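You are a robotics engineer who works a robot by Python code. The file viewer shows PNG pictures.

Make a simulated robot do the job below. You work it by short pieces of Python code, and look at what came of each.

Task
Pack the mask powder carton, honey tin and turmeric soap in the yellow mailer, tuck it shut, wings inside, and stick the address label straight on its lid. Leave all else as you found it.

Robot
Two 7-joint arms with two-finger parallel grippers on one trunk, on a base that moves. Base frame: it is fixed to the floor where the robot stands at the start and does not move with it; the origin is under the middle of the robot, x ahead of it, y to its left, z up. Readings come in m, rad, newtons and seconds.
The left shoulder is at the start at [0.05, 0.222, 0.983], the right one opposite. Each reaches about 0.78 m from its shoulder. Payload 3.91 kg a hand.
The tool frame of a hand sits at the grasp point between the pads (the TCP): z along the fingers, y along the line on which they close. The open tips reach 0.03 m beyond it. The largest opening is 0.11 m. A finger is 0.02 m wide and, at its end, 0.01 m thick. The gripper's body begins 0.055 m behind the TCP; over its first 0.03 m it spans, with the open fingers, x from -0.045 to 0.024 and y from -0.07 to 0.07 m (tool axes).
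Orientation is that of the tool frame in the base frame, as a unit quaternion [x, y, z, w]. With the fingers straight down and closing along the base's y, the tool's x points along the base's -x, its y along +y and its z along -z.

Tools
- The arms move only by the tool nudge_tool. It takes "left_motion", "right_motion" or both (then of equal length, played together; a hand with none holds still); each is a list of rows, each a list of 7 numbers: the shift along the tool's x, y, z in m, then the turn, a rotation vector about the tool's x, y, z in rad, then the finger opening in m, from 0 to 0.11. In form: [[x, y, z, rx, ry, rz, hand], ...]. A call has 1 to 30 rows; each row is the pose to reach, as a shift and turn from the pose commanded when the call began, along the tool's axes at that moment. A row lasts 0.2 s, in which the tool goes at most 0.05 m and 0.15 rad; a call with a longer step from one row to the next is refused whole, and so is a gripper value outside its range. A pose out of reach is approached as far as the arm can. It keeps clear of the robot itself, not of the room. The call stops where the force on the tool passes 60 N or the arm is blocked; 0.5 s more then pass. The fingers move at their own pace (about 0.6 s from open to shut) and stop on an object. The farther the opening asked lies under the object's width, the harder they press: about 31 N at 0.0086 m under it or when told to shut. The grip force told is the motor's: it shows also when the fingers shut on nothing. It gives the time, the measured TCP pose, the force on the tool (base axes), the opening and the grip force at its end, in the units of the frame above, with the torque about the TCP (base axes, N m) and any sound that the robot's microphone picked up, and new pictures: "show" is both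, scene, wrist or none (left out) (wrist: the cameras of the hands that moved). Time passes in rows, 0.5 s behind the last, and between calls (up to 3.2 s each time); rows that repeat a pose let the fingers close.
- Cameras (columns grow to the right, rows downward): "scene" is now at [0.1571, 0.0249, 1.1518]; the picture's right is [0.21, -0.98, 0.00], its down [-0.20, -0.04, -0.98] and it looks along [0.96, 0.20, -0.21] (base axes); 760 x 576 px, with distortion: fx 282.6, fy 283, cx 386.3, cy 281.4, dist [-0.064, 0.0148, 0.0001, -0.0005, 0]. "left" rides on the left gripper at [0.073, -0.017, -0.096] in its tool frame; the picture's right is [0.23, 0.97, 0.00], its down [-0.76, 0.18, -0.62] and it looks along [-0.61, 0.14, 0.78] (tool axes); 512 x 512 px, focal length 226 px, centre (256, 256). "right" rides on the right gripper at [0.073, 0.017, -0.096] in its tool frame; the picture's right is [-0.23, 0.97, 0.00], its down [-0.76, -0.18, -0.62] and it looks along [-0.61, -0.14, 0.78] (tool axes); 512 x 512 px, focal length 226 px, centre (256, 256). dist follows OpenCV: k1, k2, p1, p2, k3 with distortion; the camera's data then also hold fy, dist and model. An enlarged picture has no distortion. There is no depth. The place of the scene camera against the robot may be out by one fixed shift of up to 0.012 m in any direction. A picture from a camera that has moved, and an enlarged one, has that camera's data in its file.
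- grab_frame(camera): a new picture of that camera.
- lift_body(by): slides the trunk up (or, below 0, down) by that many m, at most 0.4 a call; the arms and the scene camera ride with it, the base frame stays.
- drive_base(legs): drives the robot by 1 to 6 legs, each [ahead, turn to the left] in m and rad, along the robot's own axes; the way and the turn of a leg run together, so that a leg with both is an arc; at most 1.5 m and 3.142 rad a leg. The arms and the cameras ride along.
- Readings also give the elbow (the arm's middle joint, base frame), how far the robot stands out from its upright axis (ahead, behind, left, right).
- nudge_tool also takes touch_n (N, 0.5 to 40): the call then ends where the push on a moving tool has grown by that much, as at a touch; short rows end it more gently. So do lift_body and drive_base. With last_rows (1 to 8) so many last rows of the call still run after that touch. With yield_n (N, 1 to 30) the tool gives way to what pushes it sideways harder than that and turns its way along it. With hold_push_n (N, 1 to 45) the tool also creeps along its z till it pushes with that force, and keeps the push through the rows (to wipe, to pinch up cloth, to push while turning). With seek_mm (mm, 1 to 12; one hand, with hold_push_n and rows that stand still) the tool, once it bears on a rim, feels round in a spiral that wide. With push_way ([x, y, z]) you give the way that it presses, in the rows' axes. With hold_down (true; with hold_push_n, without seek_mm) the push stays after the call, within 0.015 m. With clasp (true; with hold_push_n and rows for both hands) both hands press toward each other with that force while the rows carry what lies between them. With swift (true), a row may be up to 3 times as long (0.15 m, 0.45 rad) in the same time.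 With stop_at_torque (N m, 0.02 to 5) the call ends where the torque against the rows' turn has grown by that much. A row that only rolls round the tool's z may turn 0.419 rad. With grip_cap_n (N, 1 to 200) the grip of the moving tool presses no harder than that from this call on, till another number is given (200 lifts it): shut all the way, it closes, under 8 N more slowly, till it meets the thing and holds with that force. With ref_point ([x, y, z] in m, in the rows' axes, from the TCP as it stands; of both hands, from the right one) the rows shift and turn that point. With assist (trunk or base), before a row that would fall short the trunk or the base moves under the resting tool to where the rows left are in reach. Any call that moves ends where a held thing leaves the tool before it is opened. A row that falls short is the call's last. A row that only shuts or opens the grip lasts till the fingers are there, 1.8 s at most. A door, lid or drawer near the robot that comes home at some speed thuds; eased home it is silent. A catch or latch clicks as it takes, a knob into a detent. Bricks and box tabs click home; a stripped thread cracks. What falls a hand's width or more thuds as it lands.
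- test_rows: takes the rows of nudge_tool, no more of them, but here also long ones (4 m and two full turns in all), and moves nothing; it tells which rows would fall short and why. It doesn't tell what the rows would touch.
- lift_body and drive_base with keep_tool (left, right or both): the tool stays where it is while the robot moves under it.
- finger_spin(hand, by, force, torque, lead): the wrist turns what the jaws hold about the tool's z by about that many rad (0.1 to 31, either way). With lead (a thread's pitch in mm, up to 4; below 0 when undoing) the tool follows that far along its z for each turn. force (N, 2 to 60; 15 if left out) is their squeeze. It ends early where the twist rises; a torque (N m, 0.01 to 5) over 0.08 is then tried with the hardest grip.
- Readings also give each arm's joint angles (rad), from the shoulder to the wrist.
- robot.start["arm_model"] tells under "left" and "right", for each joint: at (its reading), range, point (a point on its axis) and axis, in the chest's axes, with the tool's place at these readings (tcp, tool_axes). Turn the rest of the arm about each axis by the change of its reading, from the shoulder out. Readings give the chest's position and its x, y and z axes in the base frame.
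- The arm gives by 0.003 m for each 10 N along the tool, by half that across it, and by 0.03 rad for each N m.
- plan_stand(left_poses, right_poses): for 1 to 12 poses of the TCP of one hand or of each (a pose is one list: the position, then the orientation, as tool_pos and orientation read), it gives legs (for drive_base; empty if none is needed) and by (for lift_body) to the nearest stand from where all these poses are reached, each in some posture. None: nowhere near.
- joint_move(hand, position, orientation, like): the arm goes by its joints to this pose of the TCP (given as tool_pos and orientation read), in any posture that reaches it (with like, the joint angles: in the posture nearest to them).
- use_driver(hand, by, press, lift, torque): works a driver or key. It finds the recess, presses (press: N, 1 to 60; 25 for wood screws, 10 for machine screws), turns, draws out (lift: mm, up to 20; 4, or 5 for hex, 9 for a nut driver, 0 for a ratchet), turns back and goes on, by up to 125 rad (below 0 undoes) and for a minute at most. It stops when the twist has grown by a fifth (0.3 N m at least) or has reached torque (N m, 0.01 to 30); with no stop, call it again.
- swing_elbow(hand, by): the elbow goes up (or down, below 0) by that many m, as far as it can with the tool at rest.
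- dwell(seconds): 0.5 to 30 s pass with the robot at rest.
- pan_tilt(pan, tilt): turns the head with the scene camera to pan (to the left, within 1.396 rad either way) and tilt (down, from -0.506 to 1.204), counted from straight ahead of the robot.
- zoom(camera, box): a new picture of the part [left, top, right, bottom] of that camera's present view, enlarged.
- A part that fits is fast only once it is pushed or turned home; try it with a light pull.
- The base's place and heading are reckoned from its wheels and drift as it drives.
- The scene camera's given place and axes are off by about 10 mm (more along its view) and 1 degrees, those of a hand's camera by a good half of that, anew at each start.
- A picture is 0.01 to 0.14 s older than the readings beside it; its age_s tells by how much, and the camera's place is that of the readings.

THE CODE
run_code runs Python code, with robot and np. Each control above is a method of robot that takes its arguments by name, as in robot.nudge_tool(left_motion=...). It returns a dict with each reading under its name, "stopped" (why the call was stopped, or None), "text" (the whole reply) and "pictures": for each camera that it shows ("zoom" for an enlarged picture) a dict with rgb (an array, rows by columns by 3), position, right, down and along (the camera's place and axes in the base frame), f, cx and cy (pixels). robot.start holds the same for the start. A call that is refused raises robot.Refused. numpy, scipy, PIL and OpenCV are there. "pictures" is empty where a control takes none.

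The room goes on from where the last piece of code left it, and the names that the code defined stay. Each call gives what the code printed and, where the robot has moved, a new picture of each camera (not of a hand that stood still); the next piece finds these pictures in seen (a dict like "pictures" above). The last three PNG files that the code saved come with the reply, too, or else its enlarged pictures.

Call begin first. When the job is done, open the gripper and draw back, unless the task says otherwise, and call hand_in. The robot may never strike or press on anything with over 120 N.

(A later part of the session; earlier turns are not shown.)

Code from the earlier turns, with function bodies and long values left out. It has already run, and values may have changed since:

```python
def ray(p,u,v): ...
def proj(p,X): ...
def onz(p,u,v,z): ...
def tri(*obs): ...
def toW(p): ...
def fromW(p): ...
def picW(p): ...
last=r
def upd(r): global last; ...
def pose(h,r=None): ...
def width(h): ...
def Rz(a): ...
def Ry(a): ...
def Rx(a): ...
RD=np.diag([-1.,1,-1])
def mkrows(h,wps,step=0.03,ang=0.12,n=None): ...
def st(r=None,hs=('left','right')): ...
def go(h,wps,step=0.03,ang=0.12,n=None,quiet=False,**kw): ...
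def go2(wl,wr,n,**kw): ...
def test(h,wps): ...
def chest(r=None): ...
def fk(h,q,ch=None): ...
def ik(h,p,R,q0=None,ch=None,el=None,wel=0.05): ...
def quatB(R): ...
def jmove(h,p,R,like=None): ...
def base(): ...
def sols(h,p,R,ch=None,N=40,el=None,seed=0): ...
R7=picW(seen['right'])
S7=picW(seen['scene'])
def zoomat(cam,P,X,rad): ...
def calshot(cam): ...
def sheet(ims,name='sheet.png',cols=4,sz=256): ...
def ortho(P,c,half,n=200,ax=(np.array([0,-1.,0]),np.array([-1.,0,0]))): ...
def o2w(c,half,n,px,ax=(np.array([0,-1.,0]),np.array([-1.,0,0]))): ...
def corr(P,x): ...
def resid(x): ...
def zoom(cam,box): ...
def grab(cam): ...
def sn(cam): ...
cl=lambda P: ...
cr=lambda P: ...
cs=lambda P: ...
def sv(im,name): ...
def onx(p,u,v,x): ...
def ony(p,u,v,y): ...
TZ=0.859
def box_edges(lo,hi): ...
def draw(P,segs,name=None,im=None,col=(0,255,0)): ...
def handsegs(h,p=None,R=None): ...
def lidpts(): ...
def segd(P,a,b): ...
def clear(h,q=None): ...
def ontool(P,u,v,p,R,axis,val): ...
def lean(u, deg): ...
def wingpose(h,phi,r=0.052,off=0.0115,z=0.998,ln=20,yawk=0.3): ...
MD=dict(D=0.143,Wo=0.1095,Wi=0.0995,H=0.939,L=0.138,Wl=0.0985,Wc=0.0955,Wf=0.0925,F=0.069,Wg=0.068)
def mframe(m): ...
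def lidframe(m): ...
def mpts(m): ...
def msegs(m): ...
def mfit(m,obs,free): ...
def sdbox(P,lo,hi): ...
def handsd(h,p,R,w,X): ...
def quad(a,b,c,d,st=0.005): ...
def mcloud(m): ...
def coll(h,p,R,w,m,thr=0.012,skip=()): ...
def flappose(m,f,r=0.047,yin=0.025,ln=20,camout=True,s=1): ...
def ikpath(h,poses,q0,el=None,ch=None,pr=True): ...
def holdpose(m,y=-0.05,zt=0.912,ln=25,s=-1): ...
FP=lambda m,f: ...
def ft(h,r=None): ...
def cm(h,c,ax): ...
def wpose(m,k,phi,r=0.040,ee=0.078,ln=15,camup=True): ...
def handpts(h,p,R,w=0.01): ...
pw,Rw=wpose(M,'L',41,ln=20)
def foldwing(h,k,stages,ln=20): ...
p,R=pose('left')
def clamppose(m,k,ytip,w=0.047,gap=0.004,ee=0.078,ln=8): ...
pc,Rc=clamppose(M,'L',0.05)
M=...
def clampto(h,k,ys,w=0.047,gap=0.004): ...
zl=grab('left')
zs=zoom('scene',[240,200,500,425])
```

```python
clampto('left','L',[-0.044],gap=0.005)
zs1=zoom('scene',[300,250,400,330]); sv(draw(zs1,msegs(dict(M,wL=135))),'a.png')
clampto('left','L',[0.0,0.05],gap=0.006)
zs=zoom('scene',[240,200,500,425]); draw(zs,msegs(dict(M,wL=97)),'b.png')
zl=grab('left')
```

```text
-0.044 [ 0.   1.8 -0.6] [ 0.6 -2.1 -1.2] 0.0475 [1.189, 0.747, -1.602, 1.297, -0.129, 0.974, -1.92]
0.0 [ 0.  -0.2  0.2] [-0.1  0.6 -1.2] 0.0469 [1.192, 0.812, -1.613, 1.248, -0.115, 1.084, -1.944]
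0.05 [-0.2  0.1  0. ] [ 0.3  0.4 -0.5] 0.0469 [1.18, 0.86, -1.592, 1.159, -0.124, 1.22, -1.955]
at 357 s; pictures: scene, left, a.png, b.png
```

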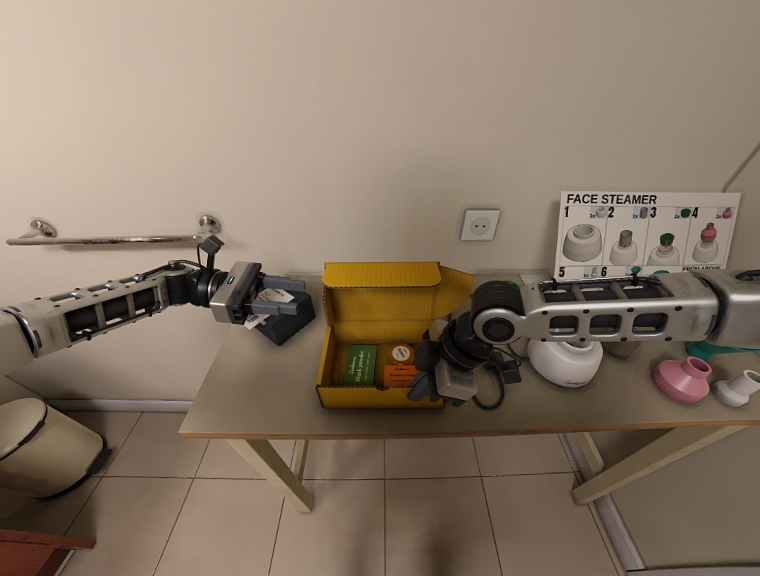

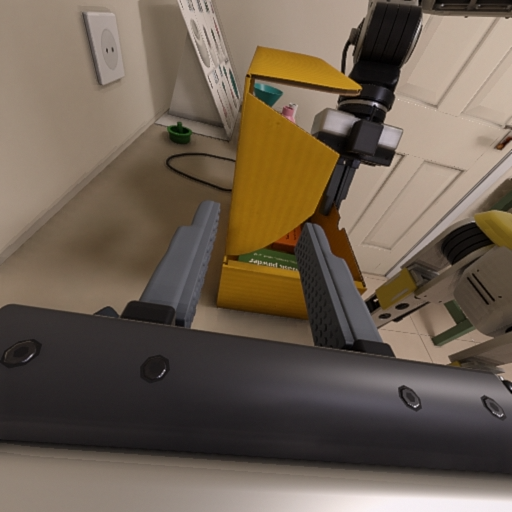

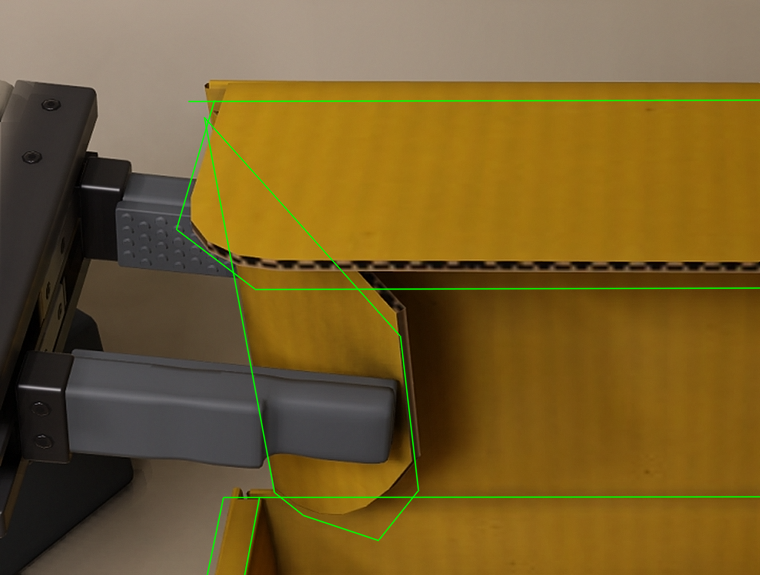

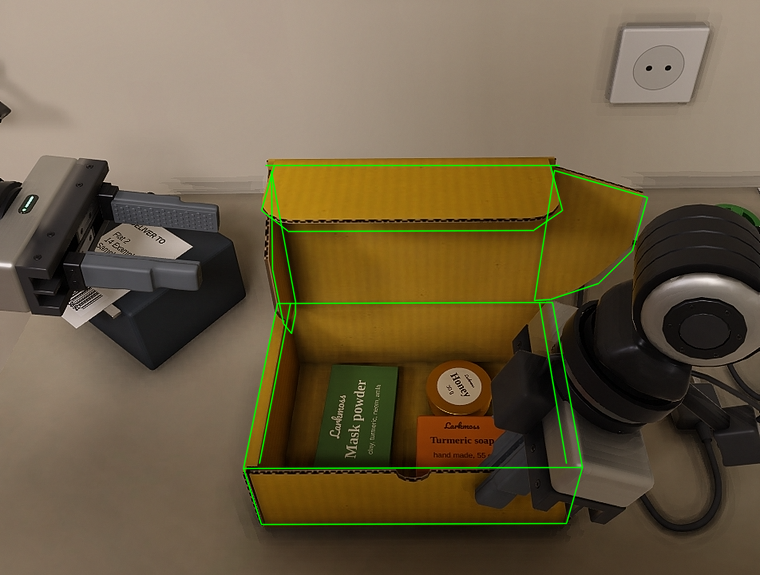

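```python
clampto('left','L',[0.02,-0.02,-0.04,-0.049],w=0.042,gap=0.006)
zs1=zoom('scene',[300,250,400,330]); sv(draw(zs1,msegs(dict(M,wL=145,lid=91.5))),'a.png')
clampto('left','L',[0.0,0.05],w=0.042,gap=0.007)
r=go('left',[((0.45,0.2,1.12),None),((0.40,0.13,1.2),Rx(-5)@Ry(5)@RD,0.11)],step=0.02)
zs=zoom('scene',[300,245,470,375]); draw(zs,msegs(dict(M,wL=97,lid=91.5)),'b.png')
zl=grab('left')
```

```text
0.02 [ 0.  -0.5 -0.9] [-0.2  0.2 -0.4] 0.0419 [1.178, 0.817, -1.599, 1.178, -0.11, 1.162, -1.96]
-0.02 [-0.4  1.3 -0.5] [ 0.4 -1.3 -1.2] 0.0419 [1.176, 0.77, -1.592, 1.243, -0.133, 1.051, -1.932]
-0.04 [0.4 1.7 0.8] [ 0.2 -2.  -0.6] 0.0425 [1.18, 0.737, -1.59, 1.253, -0.147, 1.012, -1.916]
-0.049 [-0.1  4.   0.9] [ 0.9 -4.2 -0.8] 0.0427 [1.199, 0.719, -1.62, 1.255, -0.108, 0.993, -1.934]
0.0 [-0.7 -0.2  0. ] [-0.3  0.3 -0.5] 0.0419 [1.185, 0.806, -1.602, 1.243, -0.124, 1.08, -1.937]
0.05 [0.2 0.  0.1] [-0.1  0.3 -1. ] 0.0419 [1.192, 0.845, -1.609, 1.124, -0.115, 1.244, -1.958]
left p [0.3992 0.1294 1.2008] z [-0.077 -0.089 -0.993] y [-0.004  0.996 -0.089] w 0.1103 gf 0.1 F [-0.2  0.2 -0.4] q [1.993, 0.668, -1.62, 1.74, -1.094, 1.677, -2.033] el [0.269 0.393 1.337]
  >> left joints allow a turn about the tool's z of: [1.047, -5.411]
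at 374 s; pictures: scene, left, a.png, b.png
```

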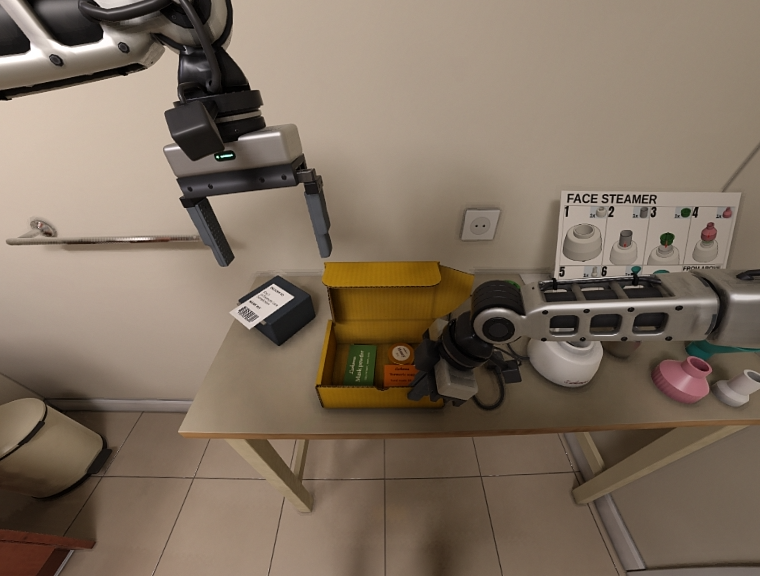

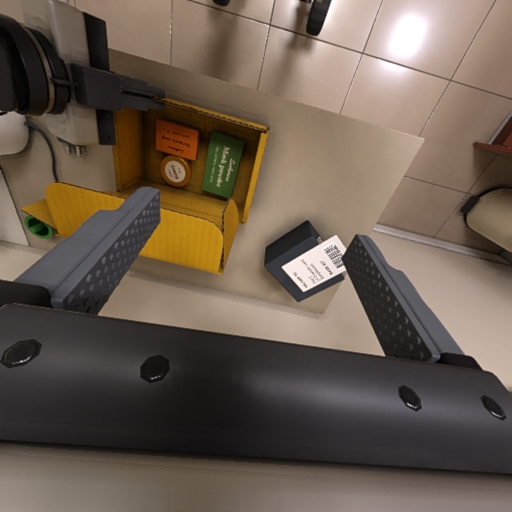

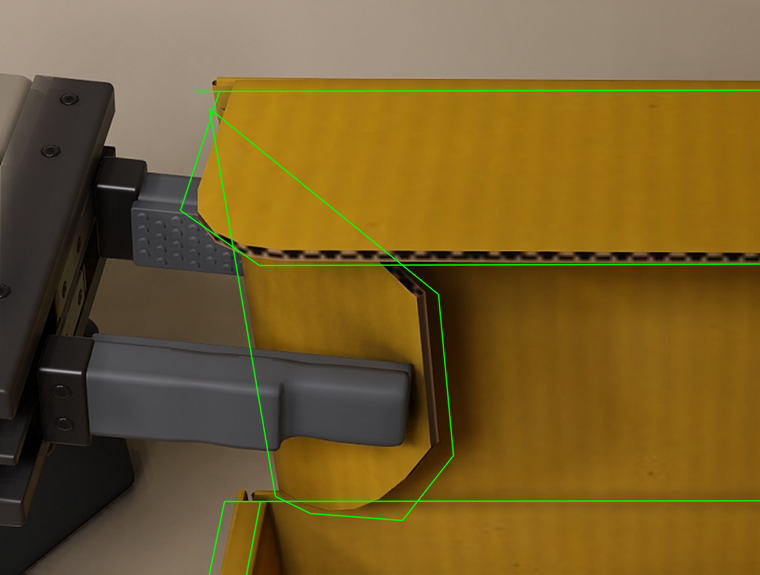

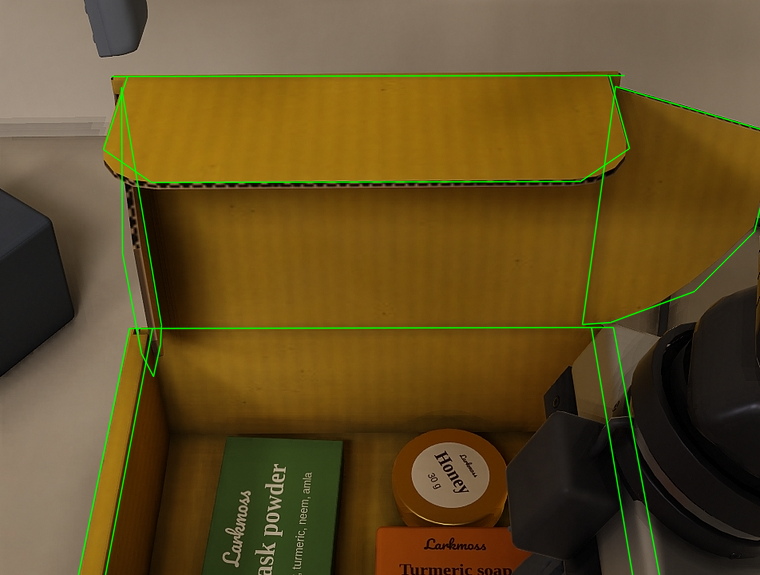

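```python
M=dict(M,wL=101,lid=91.5)
S=cs(S7);Rr=cr(R7)
print('sign BL',tri((S,586,408),(Rr,162,134)),onz(S,586,408,TZ),'TL',tri((S,594,251),(Rr,158,240)),onx(S,594,251,0.70))
print('steamer neck',tri((S,624,437),(Rr,135,80)))
p,R=pose('right')
r=go('right',[(p,R,0.03)],n=[4])
r=go('right',[(p+[0,0,0.05],R),(p+[0,-0.12,0.17],R)],step=0.02)
zs=zoom('scene',[270,215,490,425]); draw(zs,msegs(M),'a.png')
zl=zoom('left',[10,90,290,370]); draw(zl,msegs(M),'b.png')
```

```text
sign BL (array([ 0.5487, -0.3792,  0.8674]), [0.0014, 0.0014]) [ 0.5529 -0.387   0.859 ] TL (array([ 0.669 , -0.3499,  1.1417]), [0.0002, 0.0002]) [ 0.7    -0.3772  1.1246]
steamer neck (array([ 0.4533, -0.3505,  0.9486]), [0.0011, 0.0011])
right p [ 0.3652 -0.0554  0.939 ] z [ 0.005  0.42  -0.907] y [-1.     0.    -0.005] w 0.0297 gf 0.2 F [-0.3 -0.7  0. ] q [1.415, 0.691, -1.831, 1.97, 1.438, -0.873, -0.302] el [ 0.278 -0.398  1.198]
  >> right joints allow a turn about the tool's z of: [3.316, -2.618]
right p [ 0.3654 -0.1737  1.1097] z [ 0.005  0.417 -0.909] y [-1.     0.    -0.006] w 0.0297 gf 0.0 F [-0.1 -0.4 -0.4] q [1.696, 1.122, -1.576, 2.101, 1.915, -1.276, -0.62] el [ 0.189 -0.482  1.261]
  >> right joints allow a turn about the tool's z of: [3.665, -2.443]
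at 378 s; pictures: scene, right, a.png, b.png
```

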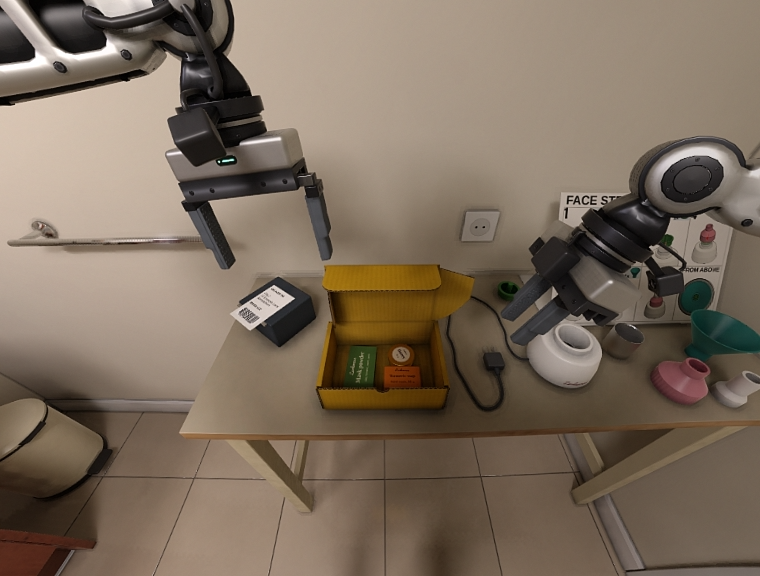

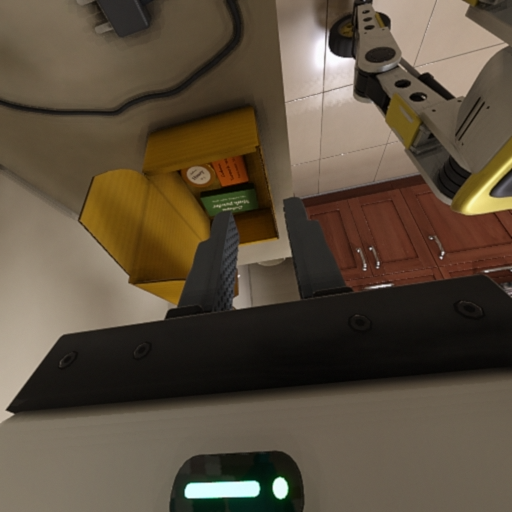

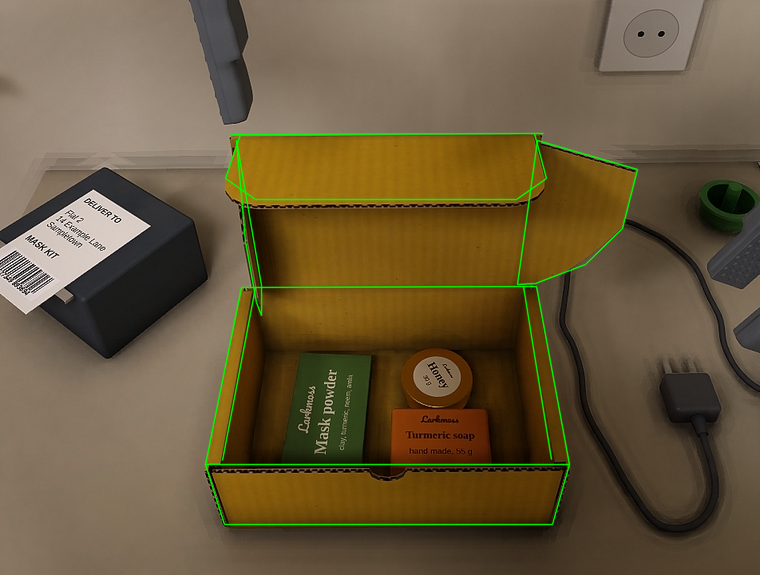

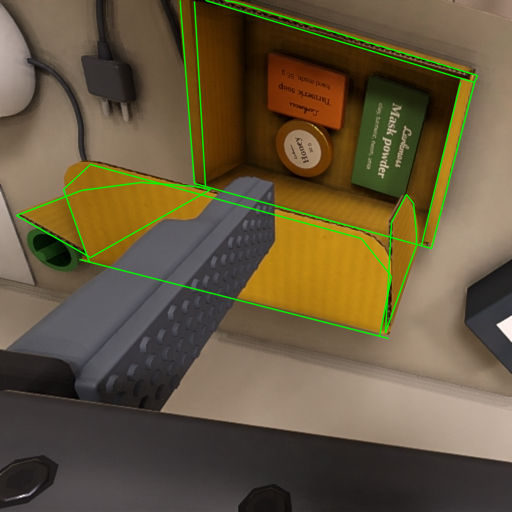

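```python
ph,Rh=holdpose(dict(M,x=0.508),y=0.05,s=1); print(ph,coll('left',ph,Rh,0.03,M))
pj=np.array([0.365,0.19,1.17])
q,ep,er,pts=ik('left',pj,Rh,[1.696,1.122,-1.576,2.101,1.915,-1.276,-0.62]); print(q,ep)
r=go('left',[((0.38,0.22,1.22),None,0.03)])
r=jmove('left',pj,Rh,like=q)
r=go('left',[(ph+[0,0.03,0.1],Rh),(ph+[0,0,0.04],Rh)],step=0.02)
zl=grab('left'); draw(zl,msegs(M),'a.png')
r=go('left',[(ph,Rh)],step=0.006,touch_n=4)
```

```text
[0.367  0.0714 0.9392] {}
[ 1.8045  1.1363 -1.4973  2.0395  2.0516 -1.428  -0.6392] 1.0308906909079916e-06
left p [0.3792 0.2199 1.22  ] z [-0.077 -0.089 -0.993] y [-0.004  0.996 -0.089] w 0.0677 gf 0.0 F [-0.1 -0.8  0.1] q [2.065, 0.927, -1.621, 1.813, -1.073, 1.805, -2.182] el [0.217 0.447 1.327]
  >> left joints allow a turn about the tool's z of: [0.873, -5.411]
left p [0.3651 0.1908 1.1673] z [-0.001 -0.422 -0.907] y [ 1.    -0.007  0.002] w 0.0299 gf 0.0 F [0.9 0.1 0.3] q [1.74, 1.133, -1.422, 2.039, 2.033, -1.45, -0.627] el [0.185 0.483 1.27 ]
left p [0.3665 0.0708 0.9825] z [-0.003 -0.422 -0.906] y [ 1.    -0.009  0.001] w 0.0299 gf 0.0 F [-0.5  0.9  0.1] q [1.384, 0.782, -1.663, 2.028, 1.503, -1.018, -0.361] el [0.262 0.415 1.2  ]
  >> left joints allow a turn about the tool's z of: [2.618, -3.316]
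left p [0.3675 0.0711 0.939 ] z [-0.005 -0.423 -0.906] y [ 1.    -0.009 -0.001] w 0.0299 gf 0.1 F [-0.6 -0.1  0.7] q [1.33, 0.756, -1.731, 1.972, 1.44, -0.934, -0.384] el [0.267 0.412 1.182]
  >> left joints allow a turn about the tool's z of: [2.618, -3.316]
at 391 s; pictures: scene, left, a.png
```

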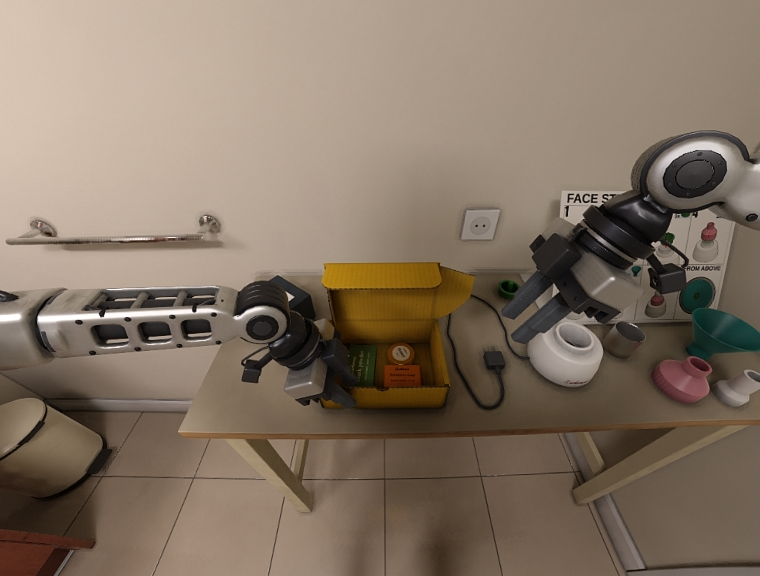

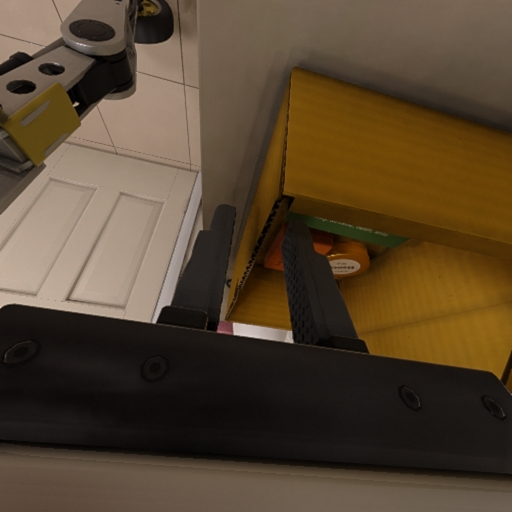

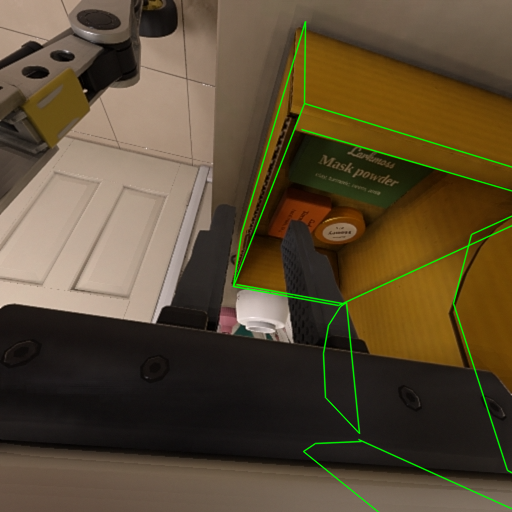

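```python
r=go('left',[(ph+[-0.002,0,0],Rh,0.03),(None,None,0.0)],n=[1,6])
pw,Rw=wpose(M,'R',0,ln=20)
qs=ikpath('right',[wpose(M,'R',f,ln=20) for f in(100,85,70,50,35,20,0)],[1.0,0.5,-1.6,2.16,-0.23,-1.8,-1.48],el=np.array([0.15,-0.5,1.2]))
pj=np.array([0.44,-0.22,1.16])
r=go('right',[((0.38,-0.2,1.2),None)])
q,ep,er,pts=ik('right',pj,Rw,qs[-1]); print(q,ep,pts[3])
r=jmove('right',pj,Rw,like=q)
r=go('right',[(pw-0.045*Rw[:,2],Rw)],step=0.015)
zr=grab('right'); draw(zr,msegs(M),'a.png')
test('right',[(pw,Rw)]+[wpose(M,'R',f,ln=20) for f in range(10,106,5)])
```

```text
left p [0.3645 0.0717 0.9393] z [ 0.    -0.423 -0.906] y [ 1.    -0.007  0.003] w 0.003 gf 31.0 F [ 1.1 -0.2 -0.2] q [1.33, 0.763, -1.733, 1.986, 1.428, -0.932, -0.372] el [0.263 0.416 1.179]
  >> left joints allow a turn about the tool's z of: [2.618, -3.316]
[ 1.07  0.44 -1.62  2.11 -0.13 -1.85 -1.47] el [ 0.285 -0.331  1.106] wr [ 0.271 -0.043  1.099] err 0.0 0.0 mar 0.16
[ 1.11  0.68 -1.67  2.24 -0.15 -1.5  -1.52] el [ 0.259 -0.394  1.129] wr [ 0.267 -0.107  1.099] err 0.0 0.0 mar 0.27
[ 1.16  0.92 -1.7   2.27 -0.16 -1.05 -1.57] el [ 0.22  -0.446  1.157] wr [ 0.281 -0.17   1.098] err 0.0 0.0 mar 0.24
[ 1.25  1.11 -1.74  2.14 -0.13 -0.39 -1.67] el [ 0.182 -0.48   1.188] wr [ 0.323 -0.245  1.097] err 0.0 0.0 mar 0.37
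[ 1.37  1.12 -1.83  1.94 -0.18  0.08 -1.65] el [ 0.185 -0.482  1.205] wr [ 0.37  -0.289  1.096] err 0.0 0.0 mar 0.58
[ 1.35  1.04 -1.75  1.67 -0.26  0.52 -1.64] el [ 0.203 -0.469  1.198] wr [ 0.427 -0.319  1.094] err 0.0 0.0 mar 0.82
[ 1.31  0.81 -1.65  1.21 -0.31  1.09 -1.72] el [ 0.252 -0.425  1.182] wr [ 0.511 -0.335  1.092] err 0.0 0.0 mar 0.91
right p [ 0.3806 -0.2024  1.1993] z [ 0.003  0.419 -0.908] y [-1.    -0.    -0.003] w 0.0297 gf 0.1 F [-0.9 -0.5 -0.3] q [1.878, 1.1, -1.485, 1.922, 2.105, -1.517, -0.674] el [ 0.185 -0.48   1.285]
  >> right joints allow a turn about the tool's z of: [3.84, -2.443]
[ 1.5468  1.1994 -1.5857  1.6014 -0.3721  1.183  -1.4368] 3.453577263660499e-06 [ 0.1674 -0.4925  1.2357]
right p [ 0.4394 -0.2193  1.1604] z [ 0.003  0.941 -0.339] y [ 0.999 -0.014 -0.029] w 0.0297 gf 0.0 F [0.8 0.9 0.1] q [1.6, 1.204, -1.623, 1.609, -0.353, 1.182, -1.422] el [ 0.165 -0.493  1.233]
right p [ 0.5118 -0.2003  1.0437] z [-0.007  0.938 -0.346] y [ 1.    -0.001 -0.021] w 0.0297 gf 0.1 F [ 0.5 -0.5  0.8] q [1.365, 0.88, -1.649, 1.166, -0.311, 1.215, -1.716] el [ 0.243 -0.44   1.186]
  >> right joints allow a turn about the tool's z of: [5.061, -1.396]
every row is in reach
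at 402 s; pictures: scene, right, left, a.png
```

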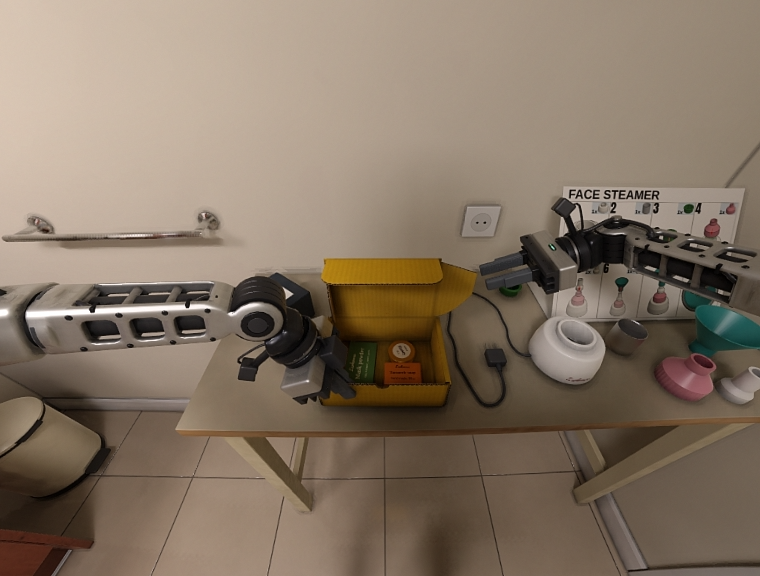

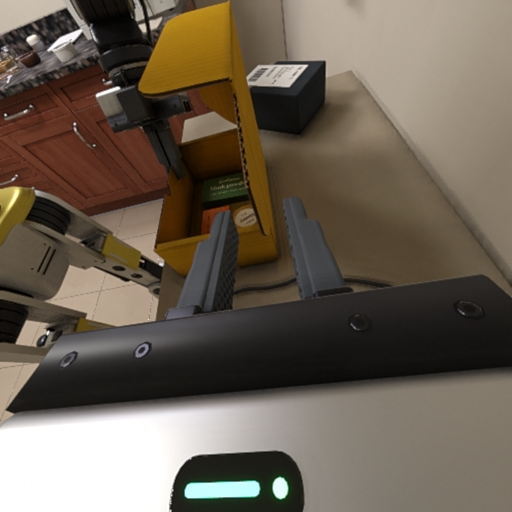

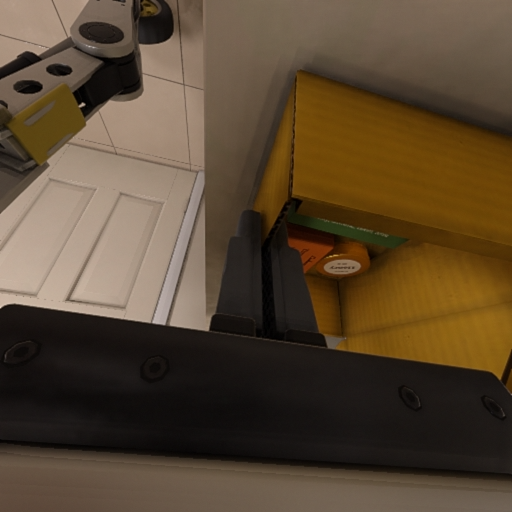

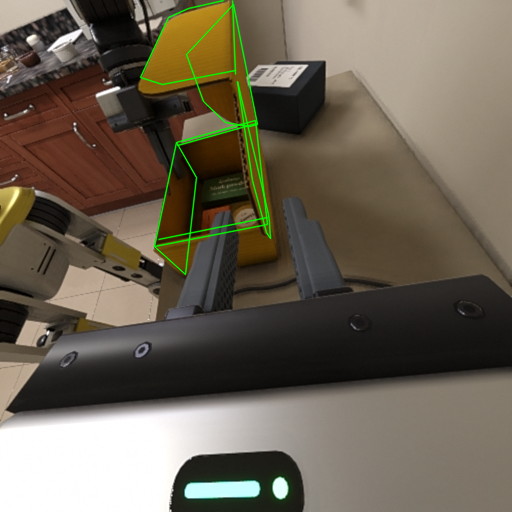

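```python
zr=zoom('right',[70,0,350,280]); zs=zoom('scene',[300,240,490,415])
print(base(),chest())
draw(zr,msegs(M),'a.png'); sv(zr['rgb'],'b.png'); draw(zs,msegs(M),'c.png')
```

```text
(array([-0.0053, -0.0019]), 0.0020000000000000018) (array([-0.0076,  0.0005,  1.2294]), array([[ 1.    ,  0.0014, -0.0001],
       [-0.0014,  1.    , -0.0001],
       [ 0.0001,  0.    ,  1.    ]]))
at 402 s; pictures: a.png, b.png, c.png
```

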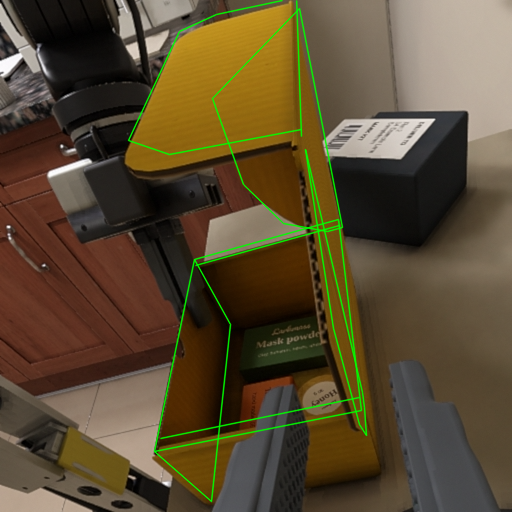

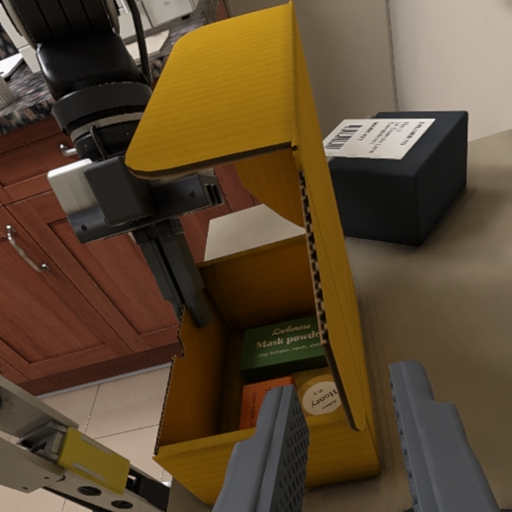

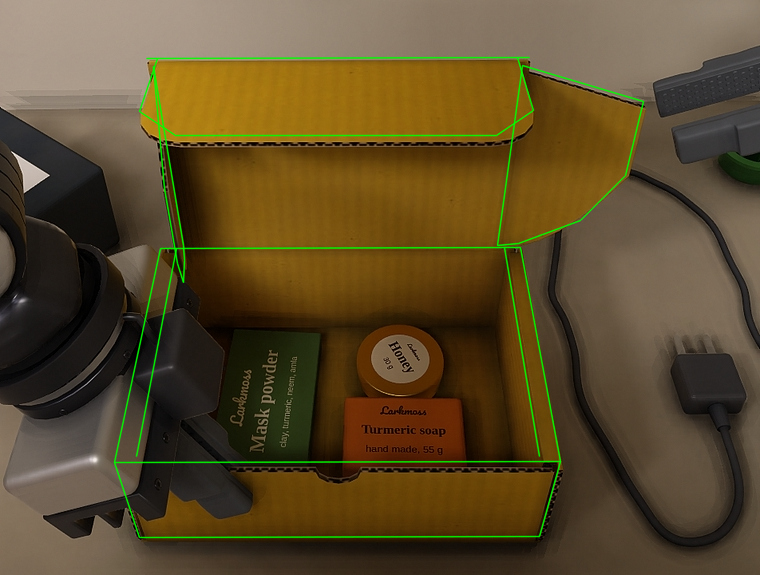

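```python
for n,o in dict(FRt=((zr,154,457),(zs,562,467)),lidR=((zr,294,147),(zs,530,60)),lidL=((zr,291,2),(zs,146,60)),wR1=((zr,329,344),(zs,645,103)),wR2=((zr,355,431),(zs,629,177)),flapR=((zr,129,165),(zs,505,143))).items(): print(n,*tri(*o),mpts(M).get(n))
MD['H']=0.937; MD['D']=0.144
M=mfit(M,[(zr,dict(FRt=(154,457),lidR=(294,147),lidL=(291,2),wR1=(329,344),wR2=(355,431))),(zs,dict(FRt=(562,467),BLt=(161,251),BRt=(523,251),lidL=(146,60),lidR=(530,60),wR1=(645,103),wR2=(629,177)))],['x','y','yaw','lid','wR'])
pw,Rw=wpose(M,'R',0,ln=20)
r=go('right',[(pw,Rw)],step=0.006,touch_n=3)
test('right',[wpose(M,'R',f,ln=20) for f in range(10,106,5)])
```

```text
FRt [ 0.3648 -0.1025  0.9354] [0.0008, 0.0008] [ 0.3663 -0.1007  0.939 ]
lidR [ 0.5103 -0.0917  1.0757] [0.0011, 0.0011] [ 0.513 -0.091  1.077]
lidL [0.5115 0.1052 1.0762] [0.0014, 0.0014] [0.5146 0.106  1.077 ]
wR1 [ 0.5116 -0.1582  1.0453] [0.0019, 0.0019] [ 0.5127 -0.156   1.0474]
wR2 [ 0.5095 -0.1582  0.9945] [0.0004, 0.0004] [ 0.5113 -0.156   0.995 ]
flapR [ 0.4429 -0.0695  1.0785] [0.0012, 0.0012] None
{'x': 0.5092, 'y': 0.0063, 'yaw': -0.3479, 'lid': 90.6941, 'wL': 101, 'wR': -1.0315, 'flap': 86} rms 1.09
right p [ 0.5087 -0.1562  1.0244] z [ 0.006  0.938 -0.346] y [ 1.    -0.011 -0.011] w 0.0297 gf 0.0 F [ 0.2 -0.8  0.2] q [1.319, 0.834, -1.639, 1.241, -0.328, 1.077, -1.712] el [ 0.252 -0.427  1.175]
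  >> right joints allow a turn about the tool's z of: [5.061, -1.396]
every row is in reach
at 405 s; pictures: scene, right
```

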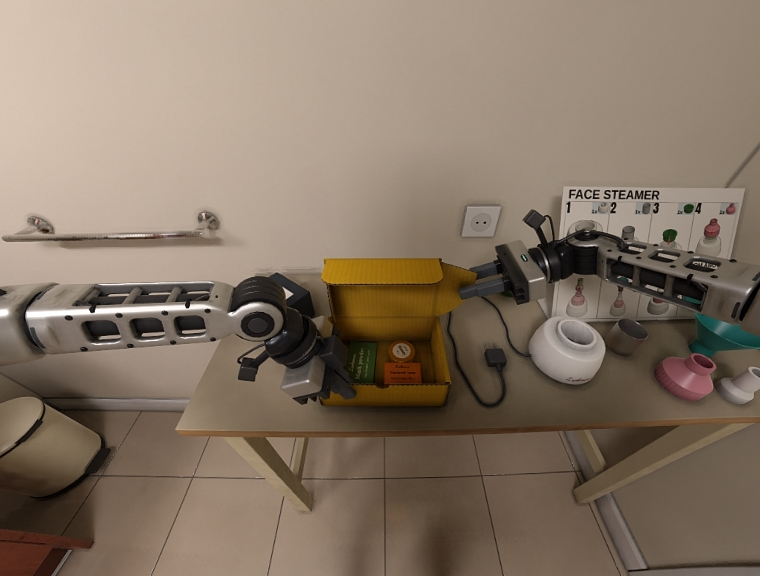

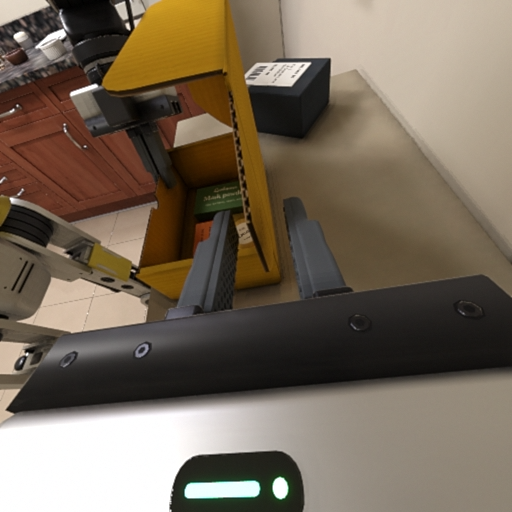

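```python
r=go('right',[(pw,Rw,0.0)],n=[6])
ok=foldwing('right','R',[0,25])
test('right',[wpose(M,'R',f,ln=20) for f in range(28,106,4)])
```

```text
right p [ 0.5095 -0.158   1.0248] z [-0.005  0.942 -0.337] y [ 1.    -0.    -0.016] w 0.0021 gf 30.9 F [-2.2  1.3 -0.3] q [1.316, 0.827, -1.635, 1.222, -0.325, 1.1, -1.717] el [ 0.252 -0.428  1.172]
  >> right joints allow a turn about the tool's z of: [5.061, -1.396]
25 25.0 0.057 [-0.9 -0.5 -0.7] [ 0.4  1.2 -0.3] 0.0021 [1.279, 1.096, -1.665, 1.778, -0.372, 0.393, -1.534] [ 0.186 -0.478  1.185]
every row is in reach
at 408 s; pictures: scene, right
```

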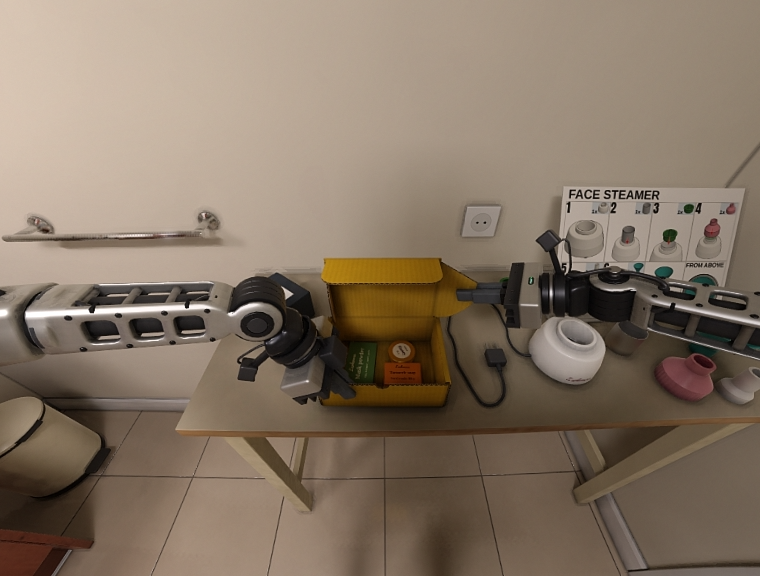

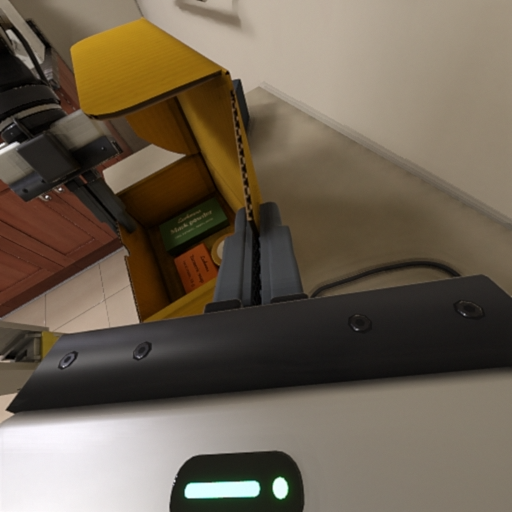

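```python
ok=foldwing('right','R',[25,55,80,95,105,80])
if ok:
    p,R=pose('right')
    r=go('right',[(p,R,0.035)],n=[4])
    r=go('right',[(p-0.04*R[:,2],R)],step=0.01)
    pc,Rc=clamppose(M,'R',0.05,w=0.042,gap=0.005)
    r=go('right',[((0.417,-0.177,1.05),wpose(M,'R',55,ln=20)[1],0.042),(pc,Rc)],step=0.015,ang=0.09)
    zr=grab('right'); zs=zoom('scene',[300,230,530,415]); draw(zr,msegs(dict(M,wR=68)),'a.png'); draw(zs,msegs(dict(M,wR=68)),'b.png')
```

```text
55 55.9 0.118 [ 1.1 -1.5 -1.3] [-0.7  2.  -0.4] 0.0021 [1.461, 1.056, -1.991, 2.21, -0.278, -0.595, -1.424] [ 0.204 -0.471  1.205]
80 80.3 0.084 [ 2.1 -2.4 -1.2] [-1.7  2.8 -0.2] 0.0021 [1.342, 0.742, -1.902, 2.285, -0.133, -1.384, -1.382] [ 0.266 -0.408  1.17 ]
95 95.7 0.07 [ 2.1 -4.  -0.7] [-2.3  3.   1.5] 0.0021 [1.262, 0.501, -1.81, 2.185, -0.049, -1.775, -1.332] [ 0.299 -0.345  1.14 ]
105 105.3 0.106 [ 4.3 -5.6 -1.2] [-3.5  4.   1.7] 0.0021 [1.227, 0.36, -1.747, 2.072, 0.009, -1.957, -1.312] [ 0.31  -0.309  1.131]
80 80.6 0.018 [ 3.4 -3.5  0. ] [-3.4  3.4  1.1] 0.0021 [1.321, 0.737, -1.88, 2.285, -0.127, -1.396, -1.393] [ 0.267 -0.409  1.164]
right p [ 0.4411 -0.0993  1.0257] z [ 0.919  0.171 -0.357] y [ 0.179 -0.984 -0.011] w 0.0355 gf 0.0 F [ 0.1 -0.  -0.4] q [1.321, 0.745, -1.881, 2.29, -0.131, -1.375, -1.391] el [ 0.263 -0.41   1.166]
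  >> right joints allow a turn about the tool's z of: [5.236, -2.269]
right p [ 0.4071 -0.1057  1.0407] z [ 0.921  0.147 -0.36 ] y [ 0.157 -0.988 -0.001] w 0.0355 gf 0.0 F [0.3 0.3 0.8] q [1.351, 0.759, -1.904, 2.438, -0.113, -1.522, -1.396] el [ 0.265 -0.414  1.171]
  >> right joints allow a turn about the tool's z of: [5.411, -2.269]
right p [ 0.4934 -0.1669  1.0191] z [ 0.     0.991 -0.136] y [ 1.    -0.002 -0.009] w 0.042 gf 0.1 F [-0.6 -0.3  0. ] q [0.951, 0.831, -1.15, 1.216, -0.44, 1.222, -1.717] el [ 0.22  -0.431  1.11 ]
  >> right joints allow a turn about the tool's z of: [5.236, -1.396]
at 423 s; pictures: scene, right, a.png, b.png
```

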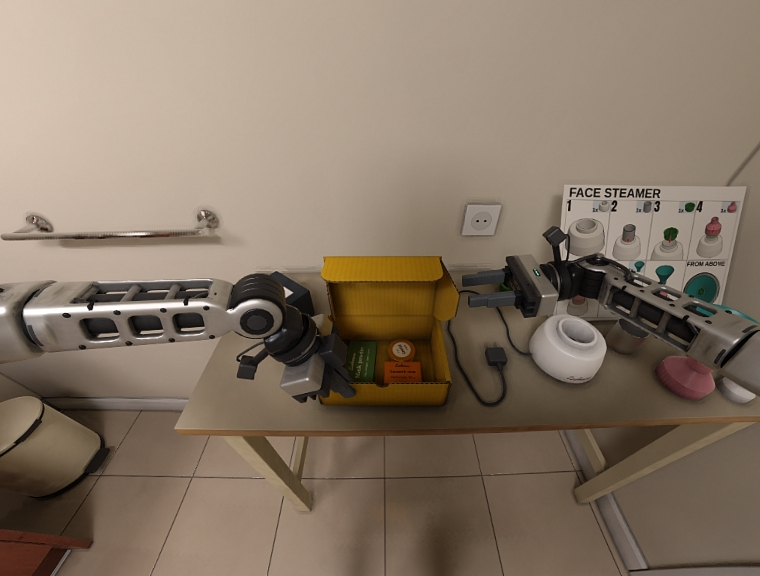

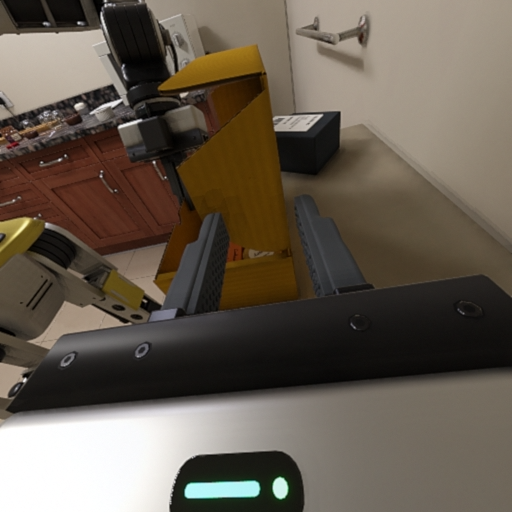

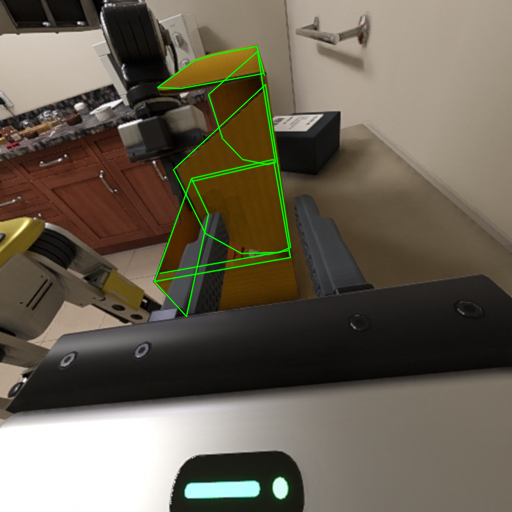

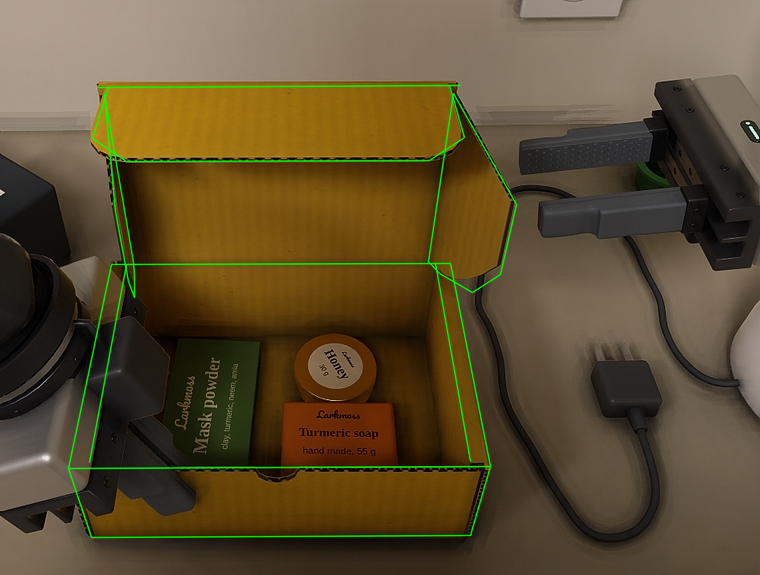

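```python
clampto('right','R',[0.02,-0.005,-0.025,-0.04,-0.047],w=0.042,gap=0.005)
zs1=zoom('scene',[390,245,490,325]); sv(draw(zs1,msegs(dict(M,wR=142,lid=91.5))),'a.png')
clampto('right','R',[0.0,0.05],w=0.042,gap=0.006)
zs=zoom('scene',[300,240,490,415]); draw(zs,msegs(dict(M,wR=100,wL=100,lid=91.5)),'b.png')
```

```text
0.02 [ 0.2 -0.6  0.1] [0.1 0.4 0.3] 0.042 [0.946, 0.799, -1.154, 1.265, -0.459, 1.138, -1.691]
-0.005 [ 0.3 -1.5  0.1] [1.  1.3 0.1] 0.042 [0.953, 0.763, -1.164, 1.295, -0.485, 1.077, -1.663]
-0.025 [ 0.4 -2.  -1.2] [0.8 1.4 0.6] 0.042 [0.958, 0.731, -1.171, 1.316, -0.503, 1.03, -1.639]
-0.04 [-0.6 -1.7  0. ] [1.  2.3 0. ] 0.0424 [0.958, 0.702, -1.176, 1.311, -0.511, 1.012, -1.635]
-0.047 [-0.6 -3.9 -0.1] [-0.3  3.4  1. ] 0.0428 [0.956, 0.689, -1.178, 1.318, -0.52, 0.991, -1.634]
0.0 [-0.7 -0.1 -0.5] [-1.2 -0.6  0.4] 0.042 [0.941, 0.763, -1.14, 1.29, -0.494, 1.094, -1.66]
0.05 [-0.6  0.4  0. ] [-0.9 -0.6 -0.5] 0.042 [0.927, 0.824, -1.107, 1.21, -0.469, 1.23, -1.695]
at 436 s; pictures: scene, right, a.png, b.png
```

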